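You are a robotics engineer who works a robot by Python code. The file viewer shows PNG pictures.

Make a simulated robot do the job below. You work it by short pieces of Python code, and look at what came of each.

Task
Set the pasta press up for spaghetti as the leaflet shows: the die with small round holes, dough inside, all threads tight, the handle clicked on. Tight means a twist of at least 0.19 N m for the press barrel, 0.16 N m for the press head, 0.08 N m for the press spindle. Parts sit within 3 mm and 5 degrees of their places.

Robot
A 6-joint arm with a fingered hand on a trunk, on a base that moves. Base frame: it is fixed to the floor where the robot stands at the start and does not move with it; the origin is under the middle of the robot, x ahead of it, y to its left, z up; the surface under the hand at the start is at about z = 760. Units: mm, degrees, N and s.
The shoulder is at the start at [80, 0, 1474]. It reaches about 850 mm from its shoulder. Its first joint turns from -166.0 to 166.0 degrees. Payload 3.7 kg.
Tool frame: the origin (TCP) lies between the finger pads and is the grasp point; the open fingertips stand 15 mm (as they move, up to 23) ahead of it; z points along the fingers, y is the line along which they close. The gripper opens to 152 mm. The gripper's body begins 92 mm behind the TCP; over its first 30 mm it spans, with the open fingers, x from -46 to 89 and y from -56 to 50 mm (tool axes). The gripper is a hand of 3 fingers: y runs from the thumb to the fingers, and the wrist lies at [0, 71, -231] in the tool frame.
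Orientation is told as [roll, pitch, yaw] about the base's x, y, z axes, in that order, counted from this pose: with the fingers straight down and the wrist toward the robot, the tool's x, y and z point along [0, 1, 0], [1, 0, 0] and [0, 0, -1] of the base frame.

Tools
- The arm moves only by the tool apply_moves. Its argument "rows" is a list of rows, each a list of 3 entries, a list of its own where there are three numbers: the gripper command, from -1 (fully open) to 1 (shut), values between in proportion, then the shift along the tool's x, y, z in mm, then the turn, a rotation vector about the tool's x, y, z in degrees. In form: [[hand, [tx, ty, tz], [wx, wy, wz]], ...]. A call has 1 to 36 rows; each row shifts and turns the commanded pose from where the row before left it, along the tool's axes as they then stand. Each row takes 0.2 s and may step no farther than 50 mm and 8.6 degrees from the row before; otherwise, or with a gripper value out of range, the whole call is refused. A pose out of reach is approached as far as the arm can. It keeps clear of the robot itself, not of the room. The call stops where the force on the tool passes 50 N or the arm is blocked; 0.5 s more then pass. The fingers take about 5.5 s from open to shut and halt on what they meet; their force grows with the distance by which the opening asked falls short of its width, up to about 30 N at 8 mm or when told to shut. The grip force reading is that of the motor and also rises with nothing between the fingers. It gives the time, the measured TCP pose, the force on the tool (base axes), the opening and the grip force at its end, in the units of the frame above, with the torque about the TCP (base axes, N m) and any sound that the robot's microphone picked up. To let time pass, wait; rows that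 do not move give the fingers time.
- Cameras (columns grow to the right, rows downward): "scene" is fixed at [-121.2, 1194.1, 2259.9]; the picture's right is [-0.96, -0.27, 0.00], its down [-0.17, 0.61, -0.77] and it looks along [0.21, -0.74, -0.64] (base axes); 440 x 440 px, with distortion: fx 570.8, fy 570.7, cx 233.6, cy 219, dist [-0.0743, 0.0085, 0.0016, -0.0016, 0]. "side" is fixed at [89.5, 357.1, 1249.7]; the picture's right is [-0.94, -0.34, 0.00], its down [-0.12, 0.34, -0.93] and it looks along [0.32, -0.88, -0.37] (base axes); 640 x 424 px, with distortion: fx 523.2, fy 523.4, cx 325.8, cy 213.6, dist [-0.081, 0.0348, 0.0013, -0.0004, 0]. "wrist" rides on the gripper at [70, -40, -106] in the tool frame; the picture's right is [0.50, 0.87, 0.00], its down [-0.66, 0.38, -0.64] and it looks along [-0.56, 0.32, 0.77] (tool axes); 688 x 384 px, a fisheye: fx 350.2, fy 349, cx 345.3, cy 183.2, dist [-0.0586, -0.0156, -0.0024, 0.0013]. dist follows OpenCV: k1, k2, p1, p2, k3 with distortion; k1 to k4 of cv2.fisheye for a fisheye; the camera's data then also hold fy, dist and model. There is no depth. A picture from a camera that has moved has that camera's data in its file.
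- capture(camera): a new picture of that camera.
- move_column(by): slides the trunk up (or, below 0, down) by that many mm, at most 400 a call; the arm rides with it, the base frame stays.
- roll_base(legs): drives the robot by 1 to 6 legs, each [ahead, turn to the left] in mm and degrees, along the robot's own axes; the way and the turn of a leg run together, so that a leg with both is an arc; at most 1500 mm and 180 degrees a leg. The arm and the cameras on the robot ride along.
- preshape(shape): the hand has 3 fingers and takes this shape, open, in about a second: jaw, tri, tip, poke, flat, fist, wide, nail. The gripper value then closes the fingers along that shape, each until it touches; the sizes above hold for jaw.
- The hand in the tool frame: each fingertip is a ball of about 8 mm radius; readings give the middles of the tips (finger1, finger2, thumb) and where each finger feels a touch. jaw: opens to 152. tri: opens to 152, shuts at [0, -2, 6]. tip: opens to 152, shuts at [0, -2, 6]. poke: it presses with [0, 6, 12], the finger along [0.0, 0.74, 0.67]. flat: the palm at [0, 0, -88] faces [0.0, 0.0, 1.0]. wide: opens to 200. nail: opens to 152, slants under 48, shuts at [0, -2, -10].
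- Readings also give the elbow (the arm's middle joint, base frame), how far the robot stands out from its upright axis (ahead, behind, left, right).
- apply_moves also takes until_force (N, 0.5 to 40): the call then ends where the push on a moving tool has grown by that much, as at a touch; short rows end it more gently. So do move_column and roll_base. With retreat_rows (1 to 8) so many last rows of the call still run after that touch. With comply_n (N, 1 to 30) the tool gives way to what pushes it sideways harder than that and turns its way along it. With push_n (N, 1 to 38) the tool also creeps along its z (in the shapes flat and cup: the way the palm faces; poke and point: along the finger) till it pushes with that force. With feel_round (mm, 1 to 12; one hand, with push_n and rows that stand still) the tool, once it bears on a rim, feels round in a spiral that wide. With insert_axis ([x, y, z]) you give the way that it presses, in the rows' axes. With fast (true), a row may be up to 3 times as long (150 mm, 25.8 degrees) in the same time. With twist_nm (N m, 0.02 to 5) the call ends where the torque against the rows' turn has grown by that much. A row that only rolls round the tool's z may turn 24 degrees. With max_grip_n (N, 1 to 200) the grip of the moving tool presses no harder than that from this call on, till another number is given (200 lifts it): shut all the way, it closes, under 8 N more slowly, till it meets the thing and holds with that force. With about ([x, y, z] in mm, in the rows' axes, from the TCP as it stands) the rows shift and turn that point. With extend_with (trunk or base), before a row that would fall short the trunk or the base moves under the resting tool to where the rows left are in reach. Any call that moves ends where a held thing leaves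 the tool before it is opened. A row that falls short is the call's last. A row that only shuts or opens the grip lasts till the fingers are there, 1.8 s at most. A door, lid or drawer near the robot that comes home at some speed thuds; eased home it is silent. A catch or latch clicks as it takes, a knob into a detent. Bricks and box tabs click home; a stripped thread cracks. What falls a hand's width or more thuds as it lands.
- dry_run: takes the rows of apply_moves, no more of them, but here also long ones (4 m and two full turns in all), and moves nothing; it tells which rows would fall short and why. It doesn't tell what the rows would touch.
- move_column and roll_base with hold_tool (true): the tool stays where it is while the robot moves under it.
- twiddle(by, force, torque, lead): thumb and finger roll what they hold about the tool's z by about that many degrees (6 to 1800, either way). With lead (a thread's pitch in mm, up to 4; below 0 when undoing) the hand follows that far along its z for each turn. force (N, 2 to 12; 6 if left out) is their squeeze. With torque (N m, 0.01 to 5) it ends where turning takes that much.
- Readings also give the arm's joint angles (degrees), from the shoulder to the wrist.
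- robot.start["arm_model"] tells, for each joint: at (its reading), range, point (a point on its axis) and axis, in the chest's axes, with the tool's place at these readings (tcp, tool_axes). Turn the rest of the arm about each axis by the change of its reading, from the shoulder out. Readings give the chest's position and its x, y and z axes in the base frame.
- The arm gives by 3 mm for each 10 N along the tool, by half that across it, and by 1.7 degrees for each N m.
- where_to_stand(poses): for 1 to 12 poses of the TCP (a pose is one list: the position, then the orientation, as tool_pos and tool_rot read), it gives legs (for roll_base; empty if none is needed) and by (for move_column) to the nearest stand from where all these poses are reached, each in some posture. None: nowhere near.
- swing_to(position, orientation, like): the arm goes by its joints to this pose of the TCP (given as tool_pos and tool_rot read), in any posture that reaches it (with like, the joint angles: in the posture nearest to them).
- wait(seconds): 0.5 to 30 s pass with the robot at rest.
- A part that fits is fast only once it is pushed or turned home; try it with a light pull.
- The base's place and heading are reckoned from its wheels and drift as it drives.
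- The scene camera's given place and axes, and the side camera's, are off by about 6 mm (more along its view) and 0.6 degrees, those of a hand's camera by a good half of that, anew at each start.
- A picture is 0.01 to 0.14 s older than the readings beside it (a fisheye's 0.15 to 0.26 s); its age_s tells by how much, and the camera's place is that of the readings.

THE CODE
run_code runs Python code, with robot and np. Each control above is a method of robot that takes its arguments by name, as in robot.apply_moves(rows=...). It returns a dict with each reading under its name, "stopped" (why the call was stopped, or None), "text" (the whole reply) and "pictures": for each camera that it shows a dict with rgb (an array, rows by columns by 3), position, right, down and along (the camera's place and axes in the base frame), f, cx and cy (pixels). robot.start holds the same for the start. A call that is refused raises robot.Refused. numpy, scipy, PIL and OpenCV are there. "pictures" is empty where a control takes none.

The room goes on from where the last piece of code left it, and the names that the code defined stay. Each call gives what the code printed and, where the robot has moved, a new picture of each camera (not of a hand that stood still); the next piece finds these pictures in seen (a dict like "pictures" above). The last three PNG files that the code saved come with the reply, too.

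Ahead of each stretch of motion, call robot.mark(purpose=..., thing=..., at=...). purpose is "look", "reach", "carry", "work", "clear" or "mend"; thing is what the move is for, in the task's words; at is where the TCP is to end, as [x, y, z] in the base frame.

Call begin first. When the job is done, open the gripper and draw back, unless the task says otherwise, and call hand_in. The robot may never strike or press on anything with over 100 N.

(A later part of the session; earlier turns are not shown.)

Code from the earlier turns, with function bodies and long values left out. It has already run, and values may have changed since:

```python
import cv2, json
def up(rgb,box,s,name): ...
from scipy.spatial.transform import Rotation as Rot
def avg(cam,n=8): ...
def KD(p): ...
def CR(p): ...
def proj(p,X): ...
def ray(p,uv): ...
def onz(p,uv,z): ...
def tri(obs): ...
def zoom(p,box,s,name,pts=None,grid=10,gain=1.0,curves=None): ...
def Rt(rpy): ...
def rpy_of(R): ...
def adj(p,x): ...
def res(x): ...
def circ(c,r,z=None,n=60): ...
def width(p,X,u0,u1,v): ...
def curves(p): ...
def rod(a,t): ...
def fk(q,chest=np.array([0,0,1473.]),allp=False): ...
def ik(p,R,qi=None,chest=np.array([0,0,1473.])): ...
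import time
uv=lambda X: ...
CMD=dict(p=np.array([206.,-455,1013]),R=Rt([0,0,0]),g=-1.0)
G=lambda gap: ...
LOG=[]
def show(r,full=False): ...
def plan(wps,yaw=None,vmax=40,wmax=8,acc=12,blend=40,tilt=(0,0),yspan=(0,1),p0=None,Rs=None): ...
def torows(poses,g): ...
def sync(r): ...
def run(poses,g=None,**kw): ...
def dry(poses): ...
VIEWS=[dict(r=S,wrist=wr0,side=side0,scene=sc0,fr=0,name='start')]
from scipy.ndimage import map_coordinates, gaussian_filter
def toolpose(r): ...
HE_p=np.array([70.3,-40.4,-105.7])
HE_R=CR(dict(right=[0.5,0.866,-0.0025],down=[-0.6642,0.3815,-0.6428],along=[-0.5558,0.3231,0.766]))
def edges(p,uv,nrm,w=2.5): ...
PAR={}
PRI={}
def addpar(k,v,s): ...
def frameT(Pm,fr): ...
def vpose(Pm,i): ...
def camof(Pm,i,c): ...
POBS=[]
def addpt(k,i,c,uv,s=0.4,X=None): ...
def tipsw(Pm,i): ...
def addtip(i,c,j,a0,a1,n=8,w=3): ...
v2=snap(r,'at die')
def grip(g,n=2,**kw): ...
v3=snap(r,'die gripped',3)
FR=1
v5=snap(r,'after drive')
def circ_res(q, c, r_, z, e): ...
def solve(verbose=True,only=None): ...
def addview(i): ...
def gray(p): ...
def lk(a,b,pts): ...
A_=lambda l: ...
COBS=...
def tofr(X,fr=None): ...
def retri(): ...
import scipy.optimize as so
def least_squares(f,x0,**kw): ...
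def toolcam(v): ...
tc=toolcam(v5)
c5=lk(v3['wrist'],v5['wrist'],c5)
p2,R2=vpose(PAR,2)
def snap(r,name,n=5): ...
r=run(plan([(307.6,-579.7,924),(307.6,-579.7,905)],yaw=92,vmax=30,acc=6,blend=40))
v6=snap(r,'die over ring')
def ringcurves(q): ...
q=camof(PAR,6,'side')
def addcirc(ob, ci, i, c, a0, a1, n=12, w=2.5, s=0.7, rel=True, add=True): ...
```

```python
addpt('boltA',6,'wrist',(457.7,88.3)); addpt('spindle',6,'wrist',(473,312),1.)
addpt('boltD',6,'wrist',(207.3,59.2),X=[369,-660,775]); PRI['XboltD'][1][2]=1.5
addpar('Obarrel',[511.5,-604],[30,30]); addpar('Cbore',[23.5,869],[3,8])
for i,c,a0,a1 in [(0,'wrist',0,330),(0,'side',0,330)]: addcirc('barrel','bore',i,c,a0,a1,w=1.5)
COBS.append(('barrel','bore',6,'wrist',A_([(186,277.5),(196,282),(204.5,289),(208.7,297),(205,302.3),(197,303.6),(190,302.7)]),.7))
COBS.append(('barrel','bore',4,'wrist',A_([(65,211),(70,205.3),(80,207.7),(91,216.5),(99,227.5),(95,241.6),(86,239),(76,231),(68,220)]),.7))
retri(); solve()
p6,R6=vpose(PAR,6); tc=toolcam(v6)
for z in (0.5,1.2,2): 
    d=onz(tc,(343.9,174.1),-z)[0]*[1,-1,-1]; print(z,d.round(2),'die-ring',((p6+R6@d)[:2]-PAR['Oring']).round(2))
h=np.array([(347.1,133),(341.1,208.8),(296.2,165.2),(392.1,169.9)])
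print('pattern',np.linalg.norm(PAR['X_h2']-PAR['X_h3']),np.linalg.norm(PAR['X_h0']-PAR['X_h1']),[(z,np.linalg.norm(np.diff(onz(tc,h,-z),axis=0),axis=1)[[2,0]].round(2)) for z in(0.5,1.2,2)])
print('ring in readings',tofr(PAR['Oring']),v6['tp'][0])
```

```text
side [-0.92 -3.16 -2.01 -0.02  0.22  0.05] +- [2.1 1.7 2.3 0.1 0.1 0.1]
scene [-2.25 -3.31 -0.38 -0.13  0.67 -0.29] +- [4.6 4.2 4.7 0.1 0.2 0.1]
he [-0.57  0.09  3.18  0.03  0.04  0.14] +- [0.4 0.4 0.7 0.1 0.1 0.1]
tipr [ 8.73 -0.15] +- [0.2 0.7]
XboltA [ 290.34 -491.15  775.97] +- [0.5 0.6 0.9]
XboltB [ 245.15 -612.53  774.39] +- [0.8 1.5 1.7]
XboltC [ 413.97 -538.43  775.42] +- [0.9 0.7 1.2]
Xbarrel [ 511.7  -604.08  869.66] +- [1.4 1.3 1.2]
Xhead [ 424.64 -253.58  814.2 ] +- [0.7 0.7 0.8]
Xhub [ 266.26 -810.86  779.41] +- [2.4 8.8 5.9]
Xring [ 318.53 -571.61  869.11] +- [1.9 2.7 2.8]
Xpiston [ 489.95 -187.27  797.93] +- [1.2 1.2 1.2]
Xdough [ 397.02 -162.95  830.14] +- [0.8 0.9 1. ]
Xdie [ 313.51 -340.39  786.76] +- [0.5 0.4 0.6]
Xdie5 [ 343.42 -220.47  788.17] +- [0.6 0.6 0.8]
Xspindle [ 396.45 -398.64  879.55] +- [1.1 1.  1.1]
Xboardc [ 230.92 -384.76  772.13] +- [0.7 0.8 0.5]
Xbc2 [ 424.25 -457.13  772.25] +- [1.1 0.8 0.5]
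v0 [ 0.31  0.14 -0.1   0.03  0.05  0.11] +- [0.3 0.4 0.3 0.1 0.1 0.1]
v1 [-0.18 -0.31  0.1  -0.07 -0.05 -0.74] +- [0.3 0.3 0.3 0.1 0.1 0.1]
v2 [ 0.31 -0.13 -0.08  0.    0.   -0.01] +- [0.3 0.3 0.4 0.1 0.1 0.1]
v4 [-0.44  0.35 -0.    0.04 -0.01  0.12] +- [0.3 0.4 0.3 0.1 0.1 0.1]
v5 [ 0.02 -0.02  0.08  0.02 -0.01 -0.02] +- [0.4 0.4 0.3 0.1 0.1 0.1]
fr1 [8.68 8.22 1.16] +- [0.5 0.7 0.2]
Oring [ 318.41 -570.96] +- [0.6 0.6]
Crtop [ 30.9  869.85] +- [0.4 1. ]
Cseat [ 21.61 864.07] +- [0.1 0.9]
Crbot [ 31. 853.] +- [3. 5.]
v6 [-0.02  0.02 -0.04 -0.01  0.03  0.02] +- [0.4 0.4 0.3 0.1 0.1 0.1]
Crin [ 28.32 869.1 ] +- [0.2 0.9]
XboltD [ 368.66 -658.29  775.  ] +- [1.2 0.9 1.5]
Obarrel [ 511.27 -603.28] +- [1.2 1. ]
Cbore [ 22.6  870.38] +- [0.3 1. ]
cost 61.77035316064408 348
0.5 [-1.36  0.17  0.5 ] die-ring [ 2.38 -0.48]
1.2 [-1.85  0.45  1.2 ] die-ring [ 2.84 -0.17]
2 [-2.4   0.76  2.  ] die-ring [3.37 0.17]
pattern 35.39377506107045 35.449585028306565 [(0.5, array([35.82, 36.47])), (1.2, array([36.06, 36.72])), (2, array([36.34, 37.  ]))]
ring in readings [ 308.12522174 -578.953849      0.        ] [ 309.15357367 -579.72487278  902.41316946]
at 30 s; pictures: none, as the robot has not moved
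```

```python
c=CMD['p']+[-1.8,0.75,0]
r=run(plan([(c[0],c[1],896),(c[0],c[1],887)],vmax=4,blend=3),until_force=2.5)
v7=snap(r,'die at rim')
q=camof(PAR,7,'wrist'); zoom(q,(230,50,460,240),6,'a.png',gain=1.9,curves=[proj(q,circ(PAR['Oring'],*PAR['Crin']))])
zoom(q,(250,60,440,150),8,'b.png',gain=1.9)
q=camof(PAR,7,'side'); zoom(q,(335,175,415,245),14,'c.png',gain=1.6)
print(vpose(PAR,7)[0],PAR['Oring'])
```

```text
clock: 32.0 | tool_pos: [304.1, -578.8, 886.9] | tool_rot: [0.1, 0.0, 92.0] | ft_force: [-0.4, -0.3, -2.6] | ft_torque: [0.04, -0.03, 0.0] | finger_gap: 48.9 | finger_force: 15.1 | fingertips: [[28.0, 16.4, 5.9], [-28.2, 15.4, 6.2], [0.2, -31.7, 6.2]] | touch: [[22.9, 13.7, 5.7], [-22.5, 12.9, 6.0], [-1.4, -26.7, 5.8]] | joint angles: [-45.3, 8.2, 0.0, 84.6, -32.0, -67.7, -124.8] | joints allow a turn about the tool's z of: [110.0, -30.0] | robot x, y, heading: [24.6, -215.9, -84.0] | chest position: [23.6, -214.5, 1473.3] | stopped in row 6: the force on the tool changed by as much as was asked; the commanded pose now lies on the row's line, as far along as the tool got
STOP/SYNC stopped in row 6: the force on the tool changed by as much as was asked; the commanded pose now lies on the row's line, as far along as the tool got
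[ 315.12119845 -571.69274674  887.28314899] [ 318.41104952 -570.96019804]
at 32 s; pictures: scene, wrist, side, a.png, b.png, c.png
```

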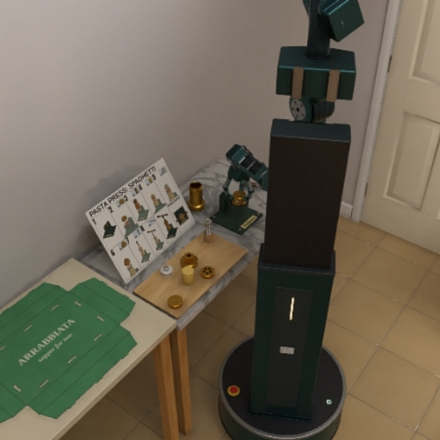

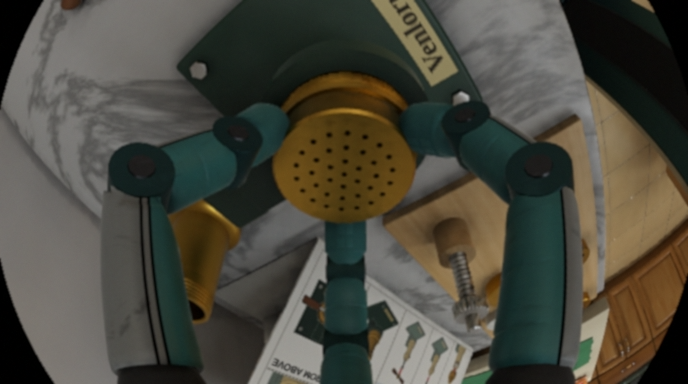

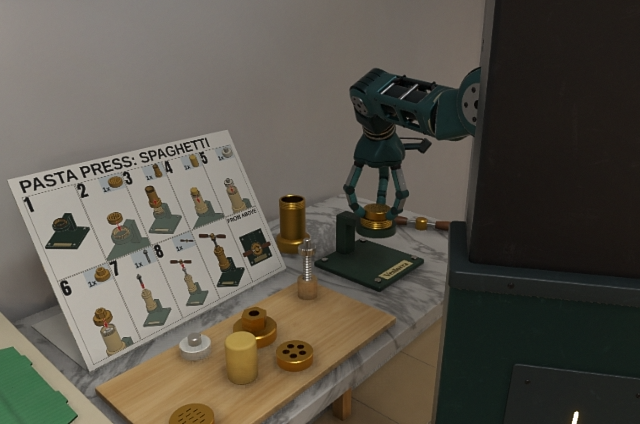

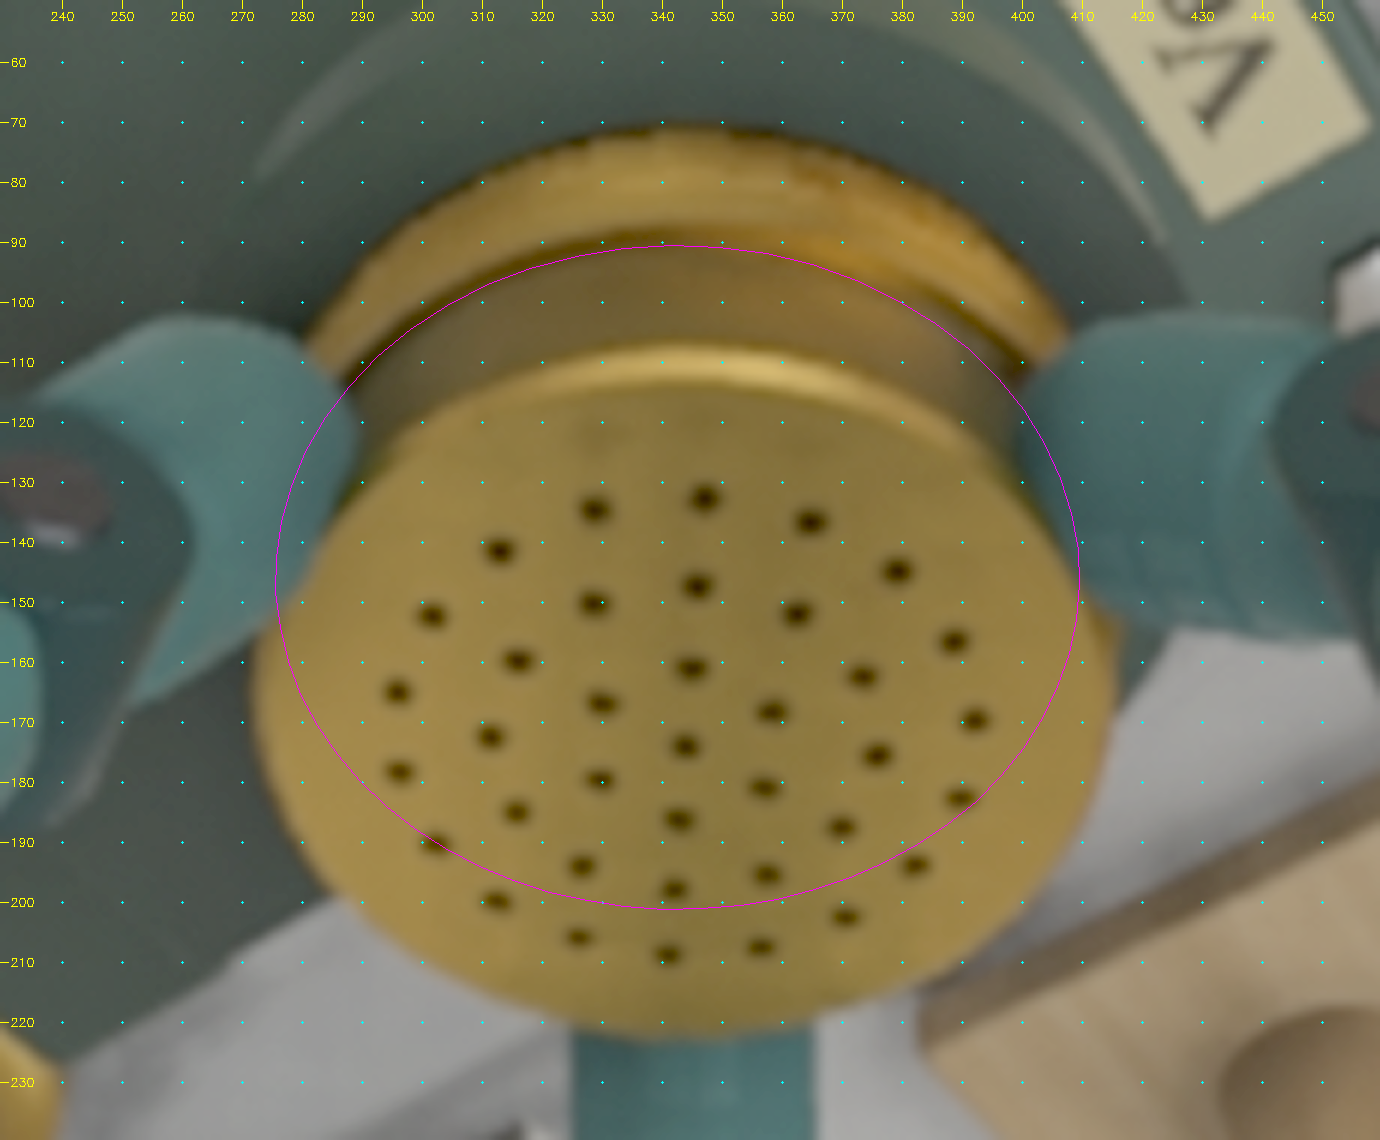

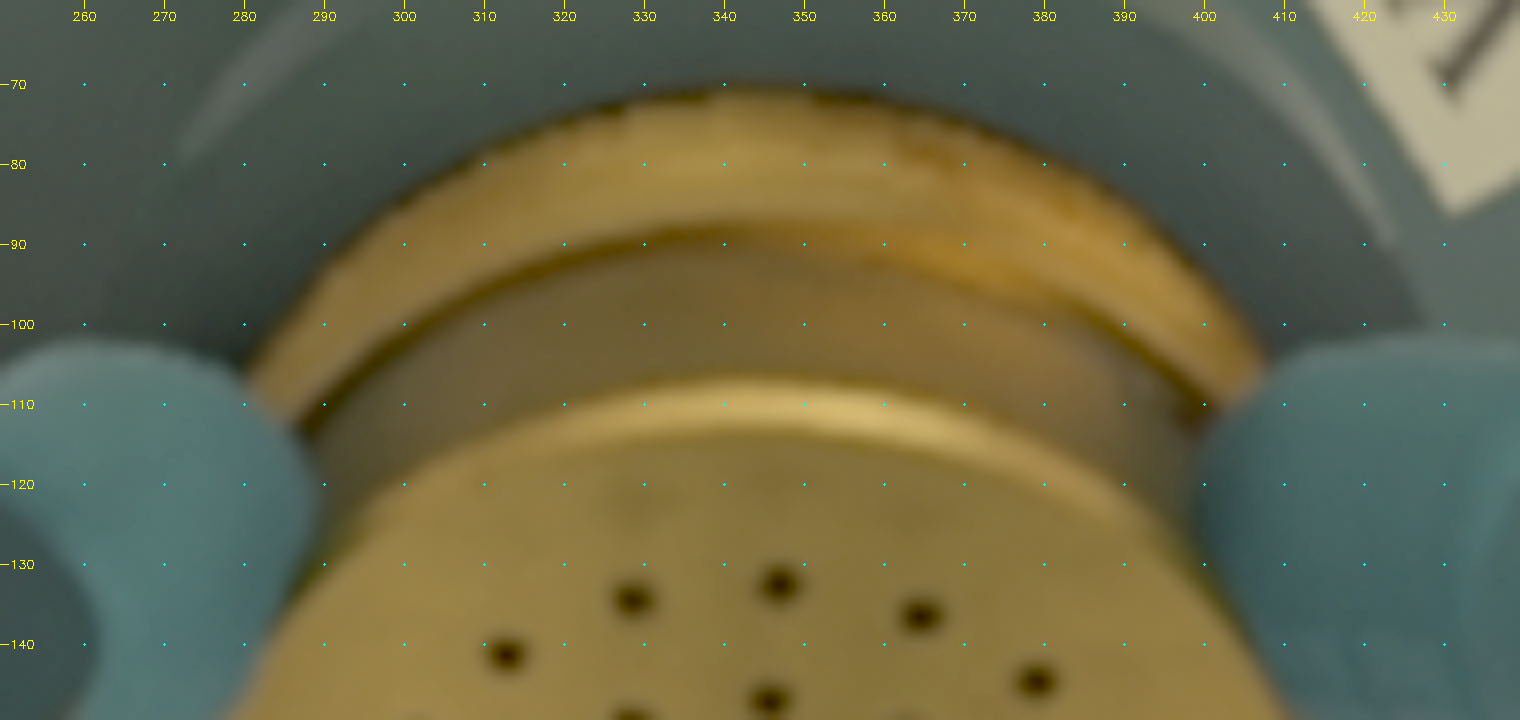

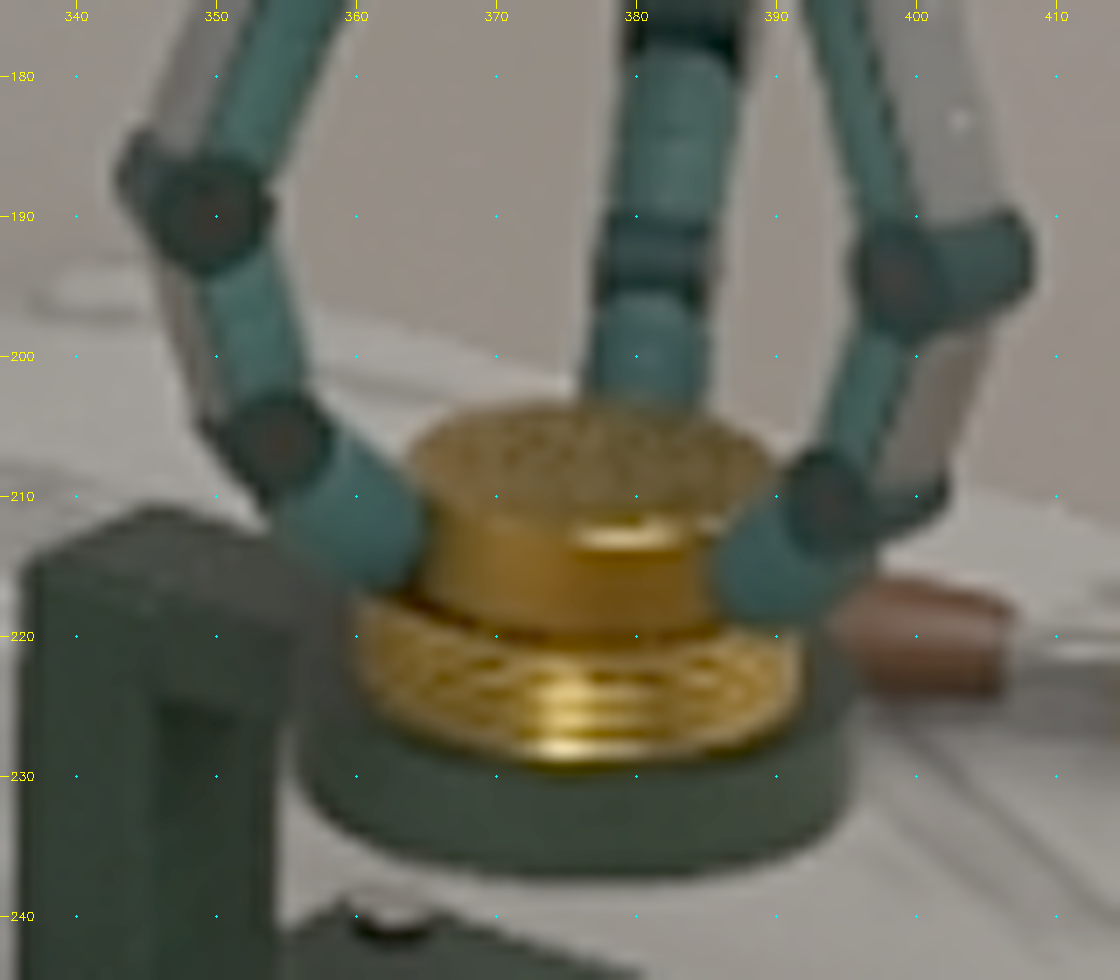

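```python
def warp_match(i,j,X,half=9,cam='wrist',search=6):
    # find world point X (seen in view i) in view j through a level patch
    qi,qj=camof(PAR,i,cam),camof(PAR,j,cam)
    u0=proj(qj,X)[0]; g=np.arange(-half,half+1); uu,vv=np.meshgrid(g,g); c=np.round(u0)
    W=onz(qj,np.c_[uu.ravel()+c[0],vv.ravel()+c[1]],X[2]); s=proj(qi,W)
    T=map_coordinates(gray(qi).astype(np.float32),[s[:,1],s[:,0]],order=1).reshape(uu.shape)
    I=cv2.getRectSubPix(gray(qj).astype(np.float32),(2*(half+search)+1,)*2,tuple(map(float,c)))
    m=cv2.matchTemplate(I,T,cv2.TM_CCOEFF_NORMED); y,x=np.unravel_index(m.argmax(),m.shape)
    if not(0<x<2*search and 0<y<2*search): return u0,0
    dx=(m[y,x-1]-m[y,x+1])/(2*(m[y,x-1]-2*m[y,x]+m[y,x+1])); dy=(m[y-1,x]-m[y+1,x])/(2*(m[y-1,x]-2*m[y,x]+m[y+1,x]))
    return u0+[x-search+dx,y-search+dy],m.max()
for k in('boltD','l1','l2','spindle'):
    u_,m=warp_match(6,7,PAR['X'+k]); print(k,(u_-proj(camof(PAR,7,'wrist'),PAR['X'+k])[0]).round(2),m)
    if m>.9: addpt(k,7,'wrist',u_,.3)
COBS.append(('ring','rin',7,'wrist',A_([(286,112),(295,103),(310,93.5),(326,88.3),(342,86.7),(358,87.7),(385,97),(395,103.7),(401.5,110)]),.7))
addpar('v7',np.zeros(6),[1]*3+[.15]*3)
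solve(only=['v7'])
print(vpose(PAR,7)[0],PAR['Oring'])
for i in(0,1,2,4,5,6,7):
    v=VIEWS[i]; r_=v['r']; A=np.array(r_['chest axes']).T
    Rw=CR(v['wrist']).T@HE_R; pw=v['wrist']['position']-Rw@HE_p; best=tofr(vpose(PAR,i)[0],v['fr'])
    print(i,'read',(r_['tool_pos']-best).round(1),'fk',(A@fk(r_['joint angles'],np.zeros(3))[0]+r_['chest position']-best).round(1),'cam',(pw-best).round(1),rpy_of(Rw).round(2),r_['tool_rot'])
print(robot.dry_run(rows=[[1,[0,0,0],[0,0,0]]])['text'])
```

```text
boltD [-0.11 -1.38] 0.98148245
l1 [ 0.58 -1.48] 0.98785216
l2 [ 0.68 -1.29] 0.9907001
spindle [ 0.76 -1.15] 0.7909419
v7 [ 2.09  0.4  -0.18 -0.03  0.42  0.04] +- [0.2 0.2 0.3 0.1 0.1 0.1]
cost 58.46991909079035 363
[ 317.20152867 -571.24889105  887.10289195] [ 318.41104952 -570.96019804]
0 read [-0.5  0.   0.6] fk [-0.1 -0.3 -0.4] cam [-0.5  0.5 -0.5] [-0.15  0.1   0.09] [-0.1, 0.1, 0.0]
1 read [0.3 0.1 0.1] fk [ 0.1  0.5 -0.3] cam [0.6 0.2 1. ] [-0.16 -0.1  94.81] [-0.2, -0.1, 94.9]
2 read [ 0.  -0.4  0.6] fk [-0.7  0.7 -0.4] cam [ 0.3 -0.   0.5] [-0.21 -0.13 94.79] [-0.1, -0.3, 94.8]
4 read [ 0.9 -0.8 -0.1] fk [-0.   0.1  0.1] cam [ 0.1 -0.2  0.3] [2.100e-01 1.000e-02 8.997e+01] [0.2, -0.2, 90.0]
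5 read [-0.1  0.4  0.4] fk [ 0.  -0.4 -0.5] cam [ 1.6 -0.1 -0. ] [-9.000e-02  1.000e-02  8.909e+01] [0.1, -0.1, 89.0]
6 read [0.2 0.1 0.6] fk [-0.1 -0.1 -0.5] cam [ 0.7 -0.2  0.1] [-4.000e-02  9.000e-02  9.204e+01] [0.1, 0.0, 92.0]
7 read [-2.8  0.4 -0.2] fk [-1.4 -1.2  0.6] cam [-0.4  0.4 -0.4] [-4.000e-02  2.300e-01  9.198e+01] [0.1, 0.0, 92.0]
every row is in reach
fingertips at the last pose, as now bent (base frame): [[278.0, -564.0, 882.0], [334.0, -562.0, 882.0], [307.0, -611.0, 882.0]]
at 32 s; pictures: scene, wrist, side
```

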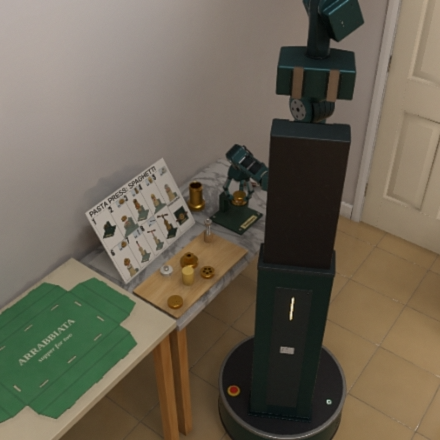

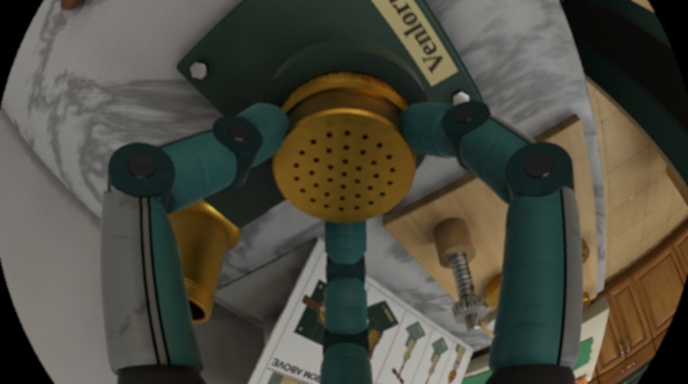

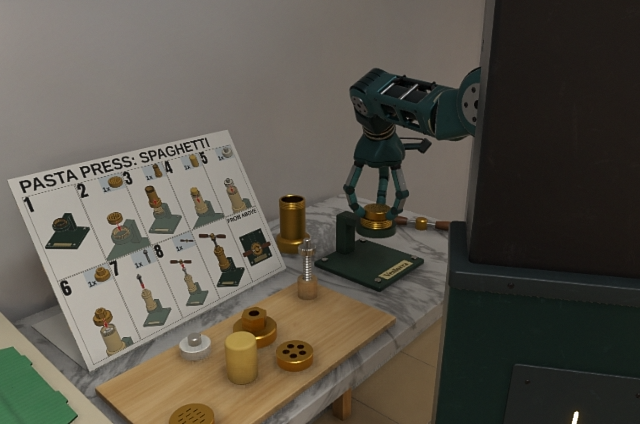

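```python
import re
def cmdpose():
    # where the commanded pose stands, from the planner's answer (nothing moves)
    tp=np.array(LOG[-1]['fingertips']); est=[]
    for d in ([0,0,0],[.33,.33,.33],[-.33,-.33,-.33]):
        t=robot.dry_run(rows=[[CMD['g'],d,[0,0,0]]])['text']; W=np.array(json.loads(re.search(r'\[\[.*\]\]',t).group(0)))
        est.append((W-tp@CMD['R'].T).mean(0)-CMD['R']@d)
    return np.mean(est,0)
CMD['R']=Rt([0,0,92]); CMD['p']=cmdpose(); print(CMD['p'])
p=CMD['p']+[.6,.2,-.3]
r=run([(p,CMD['R'])]*3+[(p,CMD['R'])]*3,[1,1,1,G(62)])
v8=snap(r,'die released')
q=v8['wrist']; zoom(q,(230,50,460,240),6,'a.png',gain=1.9)
q=v8['side']; zoom(q,(335,175,415,245),14,'c.png',gain=1.6)
```

```text
[ 306.22338554 -579.36664636  887.76666667]
clock: 34.1 | tool_pos: [306.7, -579.4, 887.7] | tool_rot: [0.1, 0.1, 92.0] | ft_force: [0.1, 0.9, 0.7] | mean force: [0.04, 0.1, -0.84] | ft_torque: [0.01, 0.02, 0.02] | finger_gap: 61.7 | finger_force: 0.1 | fingertips: [[33.9, 19.6, 5.8], [-34.3, 20.5, 5.8], [0.5, -38.5, 6.5]] | joint angles: [-45.5, 8.4, 0.0, 84.2, -32.1, -67.6, -124.5] | joints allow a turn about the tool's z of: [110.0, -30.0] | robot x, y, heading: [24.6, -215.9, -84.0] | chest position: [23.4, -214.2, 1473.3]
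   err [-0.1 -0.2  0.2] [-0.1  0.1 -0. ]
at 34 s; pictures: scene, wrist, side, a.png, c.png
```

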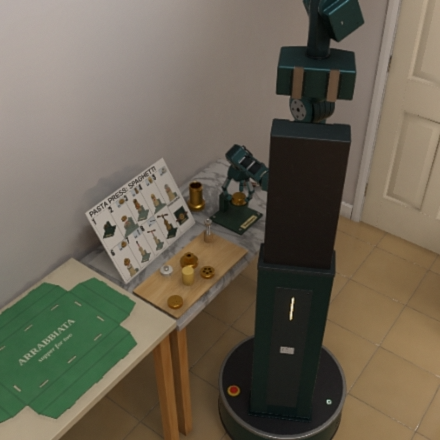

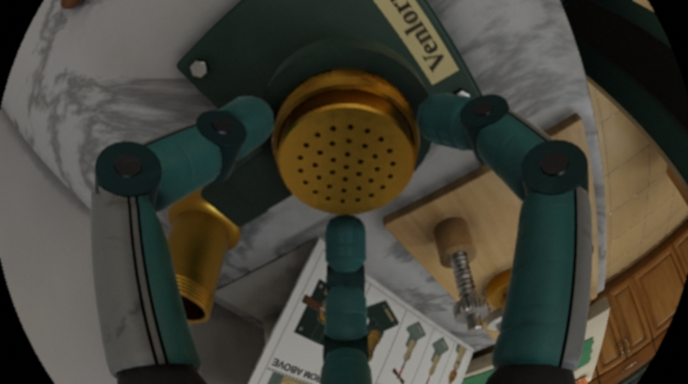

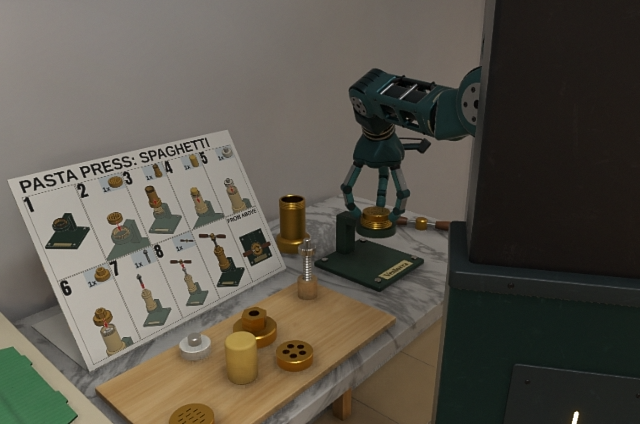

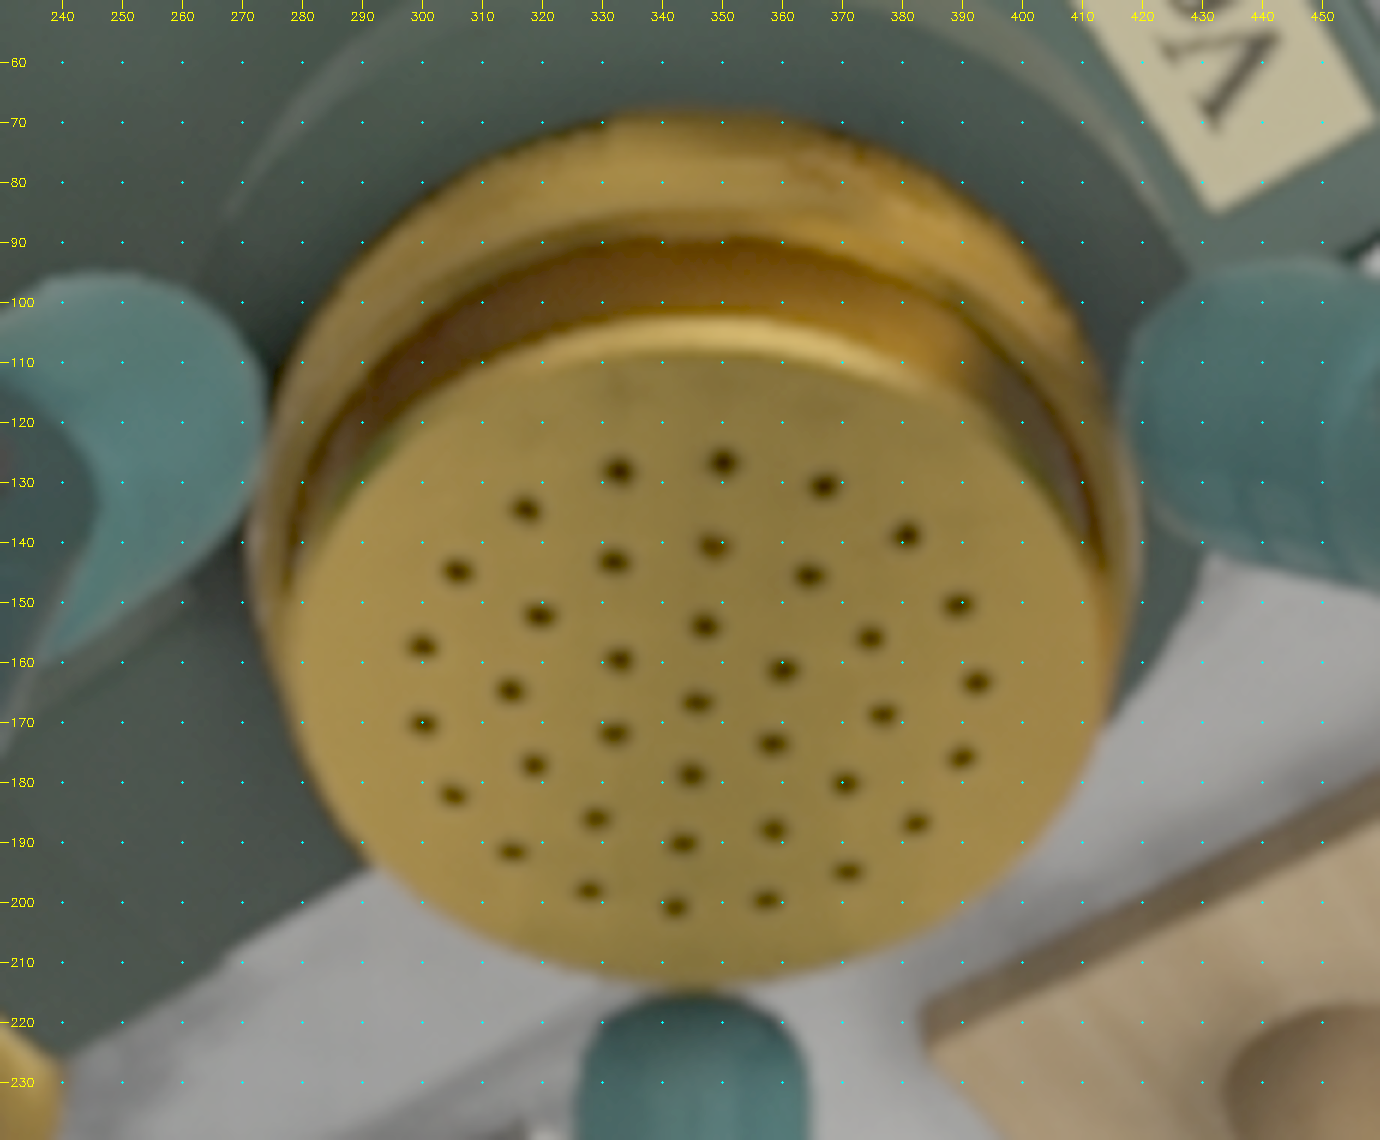

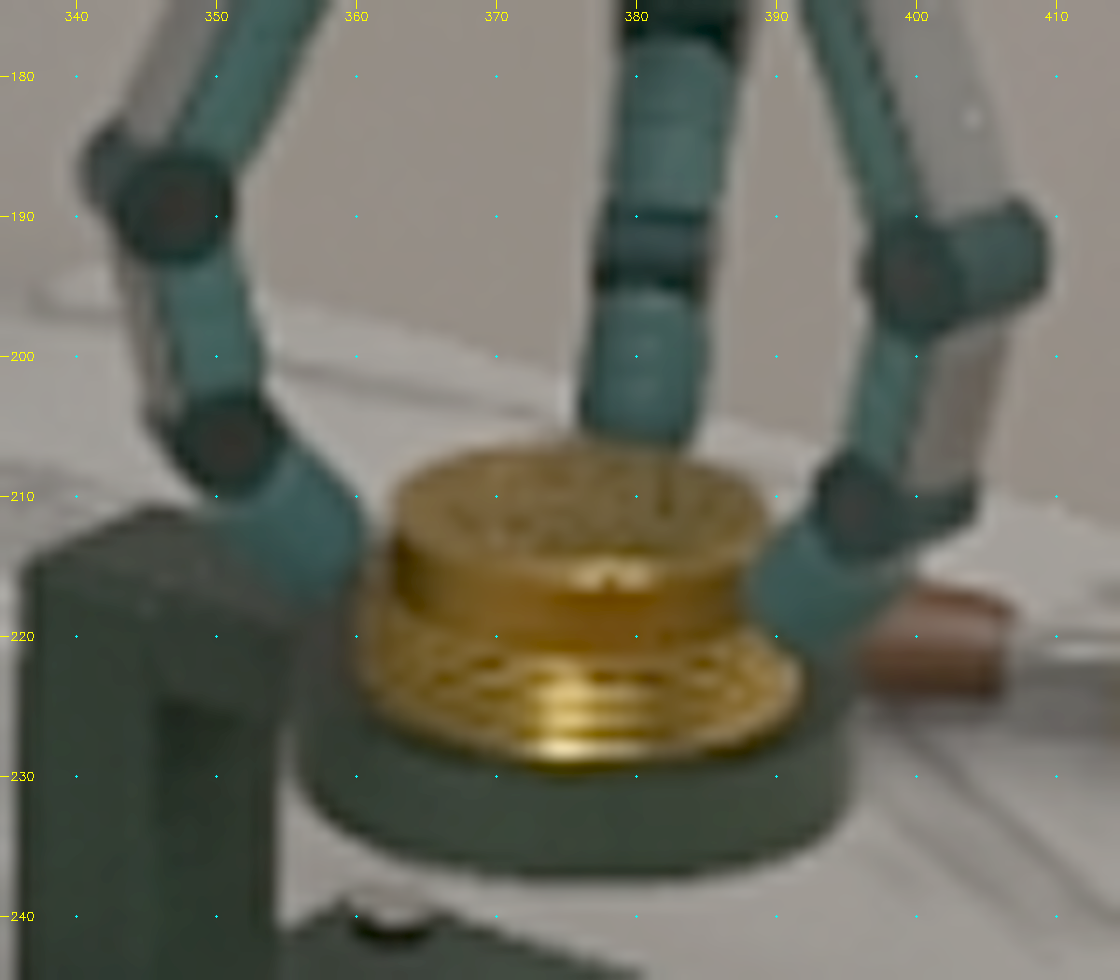

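```python
from scipy import ndimage as ndi
def holes(v,c):
    g=gray(v['wrist']).astype(float); d=ndi.median_filter(g,11)-g
    yy,xx=np.mgrid[:g.shape[0],:g.shape[1]]; m=(d>15)&(((xx-c[0])/54.)**2+((yy-c[1]+3)/43.)**2<1)
    l,n=ndi.label(m); return np.array([ndi.center_of_mass(d*m,l,k)[::-1] for k in range(1,n+1) if (l==k).sum()>3])
def diepose(v,c):
    h=holes(v,c); tc=toolcam(v)
    X=onz(tc,h,-2); X0=X.mean(0); rr=np.linalg.norm(X-X0,axis=1); ring=np.round(rr/rr.max()*3).astype(int)
    def f(x):
        n=np.array([np.radians(x[3]),np.radians(x[4]),1]); d=ray(tc,h); t=((x[:3]-tc['position'])@n)/(d@n)
        return np.linalg.norm(tc['position']+d*t[:,None]-x[:3],axis=1)-ring*5.9
    s=so.least_squares(f,np.r_[X0,0,0]); return len(h),s.x.round(2),s.fun.std().round(3)
print('on board',diepose(v2,(343.7,170.7))); print('held',diepose(v7,(343.7,174))); print('seated',diepose(v8,(346,166.8)))
def toolpose(r,w=None):
    p=np.array(r['tool_pos'],float); R=Rt(r['tool_rot'])
    A=np.array(r['chest axes']).T; pf,Rf=fk(r['joint angles'],np.zeros(3)); pf=A@pf+r['chest position']; Rf=A@Rf
    if w is None: w=[v for v in VIEWS if v['r'] is r][-1]['wrist']
    Rw=CR(w).T@HE_R; pw=w['position']-Rw@HE_p
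    return (p+pf+pw)/3,Rot.from_matrix([R,Rf,Rw]).mean().as_matrix()
for k in('boltD','l1','l2'):
    u_,m=warp_match(6,8,PAR['X'+k]); print(k,(u_-proj(camof(PAR,8,'wrist'),PAR['X'+k])[0]).round(2),m)
    if m>.9: addpt(k,8,'wrist',u_,.3)
addpar('v8',np.zeros(6),[.6]*3+[.15]*3); addcirc('ring','rtop',8,'wrist',75,100,n=4,w=2); addcirc('ring','rtop',8,'wrist',-100,-75,n=4,w=2)
solve(only=['v8']); print(vpose(PAR,8)[0],PAR['Oring'])
CH=lambda r:(np.array(r['chest axes']).T,np.array(r['chest position']))
def ikw(p,yaw,cz=None,r=None):
    r=LOG[-1] if r is None else r
    A,c=CH(r); c=c.copy()
    if cz: c[2]=cz
    q,e,m=ik(A.T@(np.array(p,float)-c),A.T@Rt([0,0,yaw]),r['joint angles'],np.zeros(3)); return q.round(0),round(e,1),round(m,1),(A@fk(q,np.zeros(3),True)[2][3]+c).round()
B=tofr(PAR['Obarrel']); RC=tofr(PAR['Oring']); print(B,RC)
for cz in(1390,1360,1330):
  for y in (110,120,130): print(cz,y,ikw((B[0],B[1],852),y,cz),ikw((RC[0],RC[1],985),y-15,cz))
```

```text
on board (37, array([ 0.98,  1.26,  0.99, -0.26, -0.29]), np.float64(0.037))
held (37, array([ 0.83,  1.15,  2.62, -0.18, -0.02]), np.float64(0.04))
seated (37, array([ 0.47,  0.03, -2.93, -0.1 , -0.17]), np.float64(0.043))
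boltD [-1.08  0.33] 0.9741957
l1 [-0.59  0.34] 0.9877424
l2 [-0.66  0.38] 0.9867741
v8 [ 0.23 -0.12 -0.43  0.19  0.24  0.11] +- [0.3 0.2 0.3 0.1 0.1 0.1]
cost 59.45656018232812 377
[ 317.94824393 -571.34153713  886.94585084] [ 318.41104952 -570.96019804]
[ 500.28687986 -615.18382914    0.        ] [ 308.12522174 -578.953849      0.        ]
1390 110 (array([ -54.,   44.,    0.,   35.,  -32.,  -51., -125.]), np.float64(0.0), np.float64(32.5), array([ 260., -424., 1169.])) (array([ -45.,   15.,    0.,  116.,  -28., -100., -146.]), np.float64(0.0), np.float64(15.3), array([ 129., -371., 1070.]))
1390 120 (array([ -53.,   41.,    0.,   40.,  -25.,  -48., -140.]), np.float64(0.0), np.float64(32.3), array([ 248., -423., 1157.])) (array([ -44.,   14.,    0.,  117.,  -22.,  -97., -154.]), np.float64(0.0), np.float64(17.5), array([ 122., -370., 1068.]))
1390 130 (array([ -51.,   40.,    0.,   43.,  -16.,  -45., -155.]), np.float64(0.0), np.float64(17.0), array([ 239., -424., 1149.])) (array([ -42.,   13.,    0.,  119.,  -15.,  -94., -163.]), np.float64(0.0), np.float64(9.0), array([ 116., -369., 1066.]))
1360 110 (array([ -54.,   41.,    0.,   47.,  -29.,  -59., -131.]), np.float64(0.0), np.float64(40.8), array([ 250., -419., 1127.])) (array([ -45.,   18.,    0.,  119.,  -29., -105., -149.]), np.float64(0.0), np.float64(9.9), array([ 143., -382., 1047.]))
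1360 120 (array([ -53.,   39.,    0.,   51.,  -22.,  -56., -144.]), np.float64(0.0), np.float64(27.9), array([ 241., -419., 1118.])) (array([ -44.,   17.,    0.,  121.,  -22., -102., -157.]), np.float64(0.0), np.float64(12.6), array([ 136., -381., 1045.]))
1360 130 (array([ -51.,   38.,    0.,   53.,  -14.,  -53., -158.]), np.float64(0.0), np.float64(14.3), array([ 233., -421., 1113.])) (array([ -42.,   17.,    0.,  122.,  -15., -100., -165.]), np.float64(0.0), np.float64(7.3), array([ 130., -381., 1043.]))
1330 110 (array([ -54.,   40.,    0.,   55.,  -27.,  -65., -135.]), np.float64(0.0), np.float64(36.9), array([ 247., -417., 1093.])) (array([ -45.,   22.,    0.,  121.,  -30., -110., -152.]), np.float64(0.0), np.float64(4.5), array([ 158., -394., 1027.]))
1330 120 (array([ -53.,   39.,    0.,   58.,  -21.,  -62., -147.]), np.float64(0.0), np.float64(24.9), array([ 239., -418., 1086.])) (array([ -44.,   21.,    0.,  123.,  -23., -108., -159.]), np.float64(0.0), np.float64(6.8), array([ 151., -394., 1024.]))
1330 130 (array([ -51.,   38.,    0.,   60.,  -13.,  -60., -160.]), np.float64(0.0), np.float64(12.3), array([ 232., -420., 1081.])) (array([ -42.,   20.,    0.,  124.,  -15., -107., -166.]), np.float64(0.0), np.float64(5.6), array([ 145., -395., 1022.]))
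at 34 s; pictures: none, as the robot has not moved
```

```python
robot.mark(purpose='reach',thing='press barrel',at=[500,-615,852])
ps=plan([(CMD['p'][0],CMD['p'][1],940),(B[0],B[1],935)],yaw=118,blend=[35],acc=8,yspan=(.1,1)); dry(ps)
r=run(ps,G(76))
v9=snap(r,'over barrel')
addpar('Cbtop',[26.5,870],[3,8]); addpar('Cbfoot',[35.5,760.3],[3,.7])
q=camof(PAR,9,'wrist'); zoom(q,(260,0,440,170),7,'a.png',gain=1.6,curves=[proj(q,circ(PAR['Obarrel'],*PAR[k])) for k in('Cbore','Cbfoot')])
zoom(v9['side'],(335,175,415,245),10,'c.png',gain=1.6)
```

```text
11 every row is in reach
fingertips at the last pose, as now bent (base frame): [[461.0, -614.0, 929.0], [521.0, -582.0, 929.0], [519.0, -650.0, 929.0]]
clock: 36.8 | tool_pos: [500.4, -613.6, 935.6] | tool_rot: [0.2, -0.2, 117.7] | ft_force: [0.3, 0.2, 0.4] | ft_torque: [-0.01, 0.02, -0.03] | finger_gap: 75.2 | finger_force: 0.2 | fingertips: [[39.3, 23.0, 6.8], [-40.3, 23.8, 6.0], [-0.1, -45.9, 5.6]] | joint angles: [-53.1, 42.0, 0.0, 38.5, -26.8, -48.5, -136.3] | joints allow a turn about the tool's z of: [20.0, -20.0] | robot x, y, heading: [24.6, -215.9, -84.0] | chest position: [23.7, -214.3, 1473.3]
   err [0.1 1.6 0.6] [ 0.08  0.27 -0.3 ]
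at 37 s; pictures: scene, wrist, side, a.png, c.png
```

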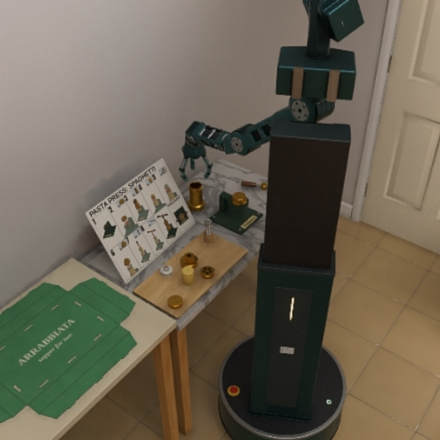

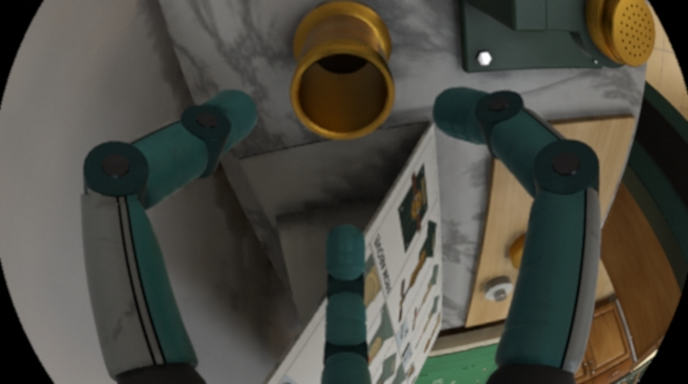

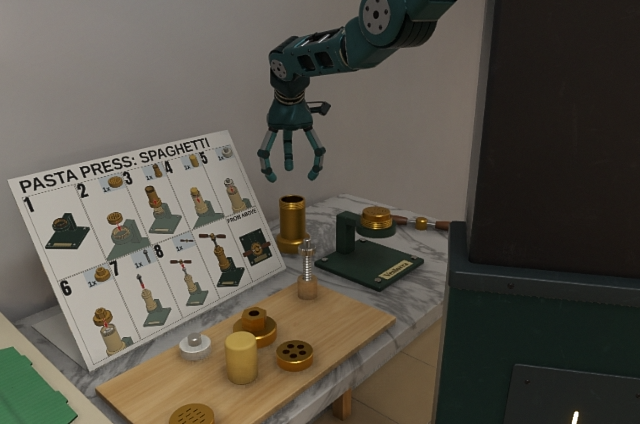

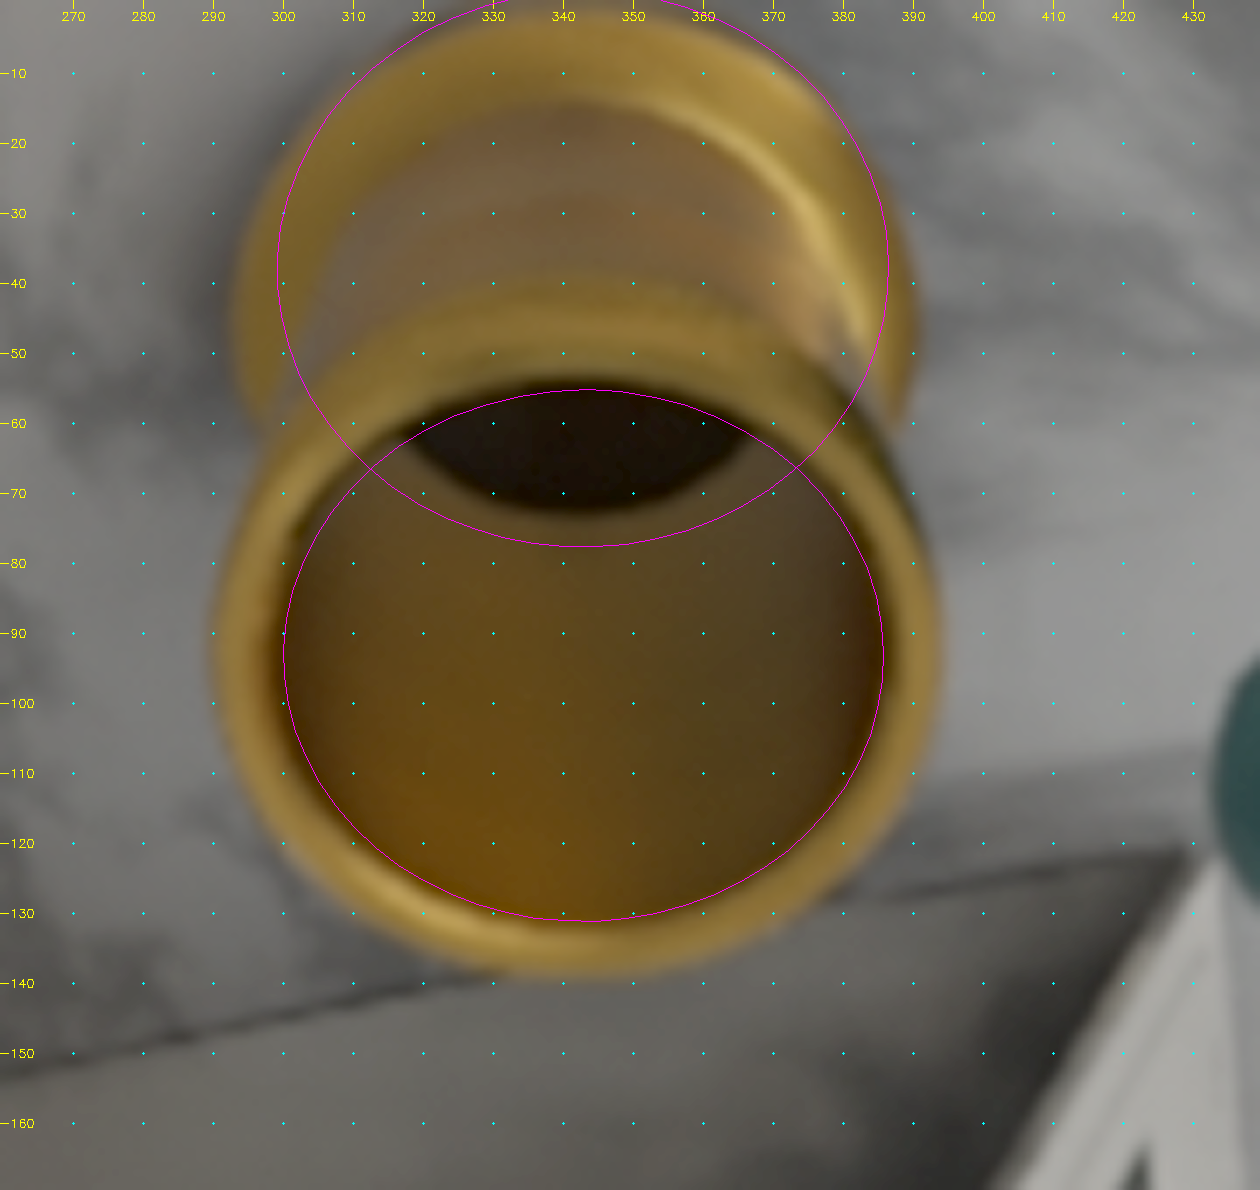

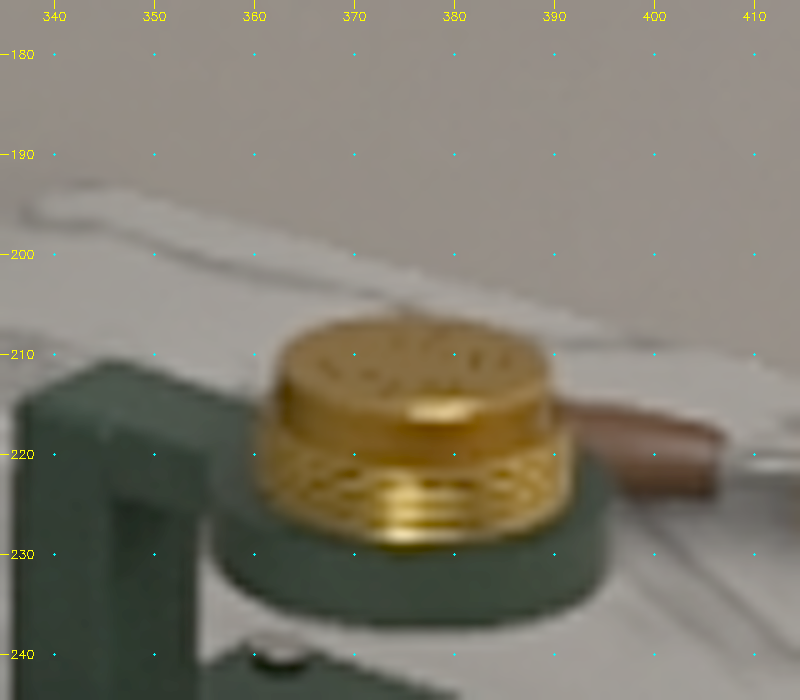

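```python
def column(by,**kw):
    r=show(robot.move_column(by=by,**kw))
    if not kw.get('hold_tool'): CMD['p']=CMD['p']+[0,0,by]
    c=cmdpose(); print('cmd tracked',CMD['p'].round(1),'planner',c.round(1))
    if np.abs(c-CMD['p']).max()>.5: CMD['p']=c
    return r
r=column(-85)
v10=snap(r,'at barrel',3)
if not r['stopped']:
    r=grip(1.0,2,max_grip_n=25)
    v11=snap(r,'barrel gripped',3)
```

```text
clock: 38.3 | tool_pos: [501.0, -614.3, 850.6] | tool_rot: [0.2, -0.1, 117.7] | ft_force: [-0.4, 0.5, 0.5] | ft_torque: [-0.02, -0.01, 0.02] | finger_gap: 75.2 | finger_force: 0.0 | fingertips: [[39.3, 23.0, 6.8], [-40.3, 23.8, 6.0], [-0.1, -45.9, 5.6]] | joint angles: [-53.1, 41.9, 0.0, 39.0, -26.7, -48.8, -136.4] | robot x, y, heading: [24.6, -215.9, -84.0] | chest position: [23.5, -212.3, 1388.0]
cmd tracked [ 500.3 -615.2  850. ] planner [ 499.7 -614.7  850.5]
clock: 40.8 | tool_pos: [499.9, -613.8, 848.6] | tool_rot: [0.2, -0.1, 117.8] | ft_force: [0.7, 0.8, 0.1] | mean force: [0.06, 0.17, 0.03] | ft_torque: [-0.03, 0.04, 0.01] | finger_gap: 50.8 | finger_force: 24.9 | fingertips: [[29.4, 17.6, 6.4], [-25.5, 15.1, 4.2], [-0.6, -34.3, 5.7]] | touch: [[24.6, 13.5, 6.2], [-21.7, 12.7, 4.9], [0.6, -28.6, 6.1]] | joint angles: [-53.1, 41.7, 0.0, 39.3, -26.8, -48.7, -136.5] | joints allow a turn about the tool's z of: [20.0, -20.0] | robot x, y, heading: [24.6, -215.9, -84.0] | chest position: [23.8, -213.9, 1388.0]
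   err [ 0.2  0.9 -1.9] [-0.01  0.22 -0.2 ]
at 41 s; pictures: scene, wrist, side
```

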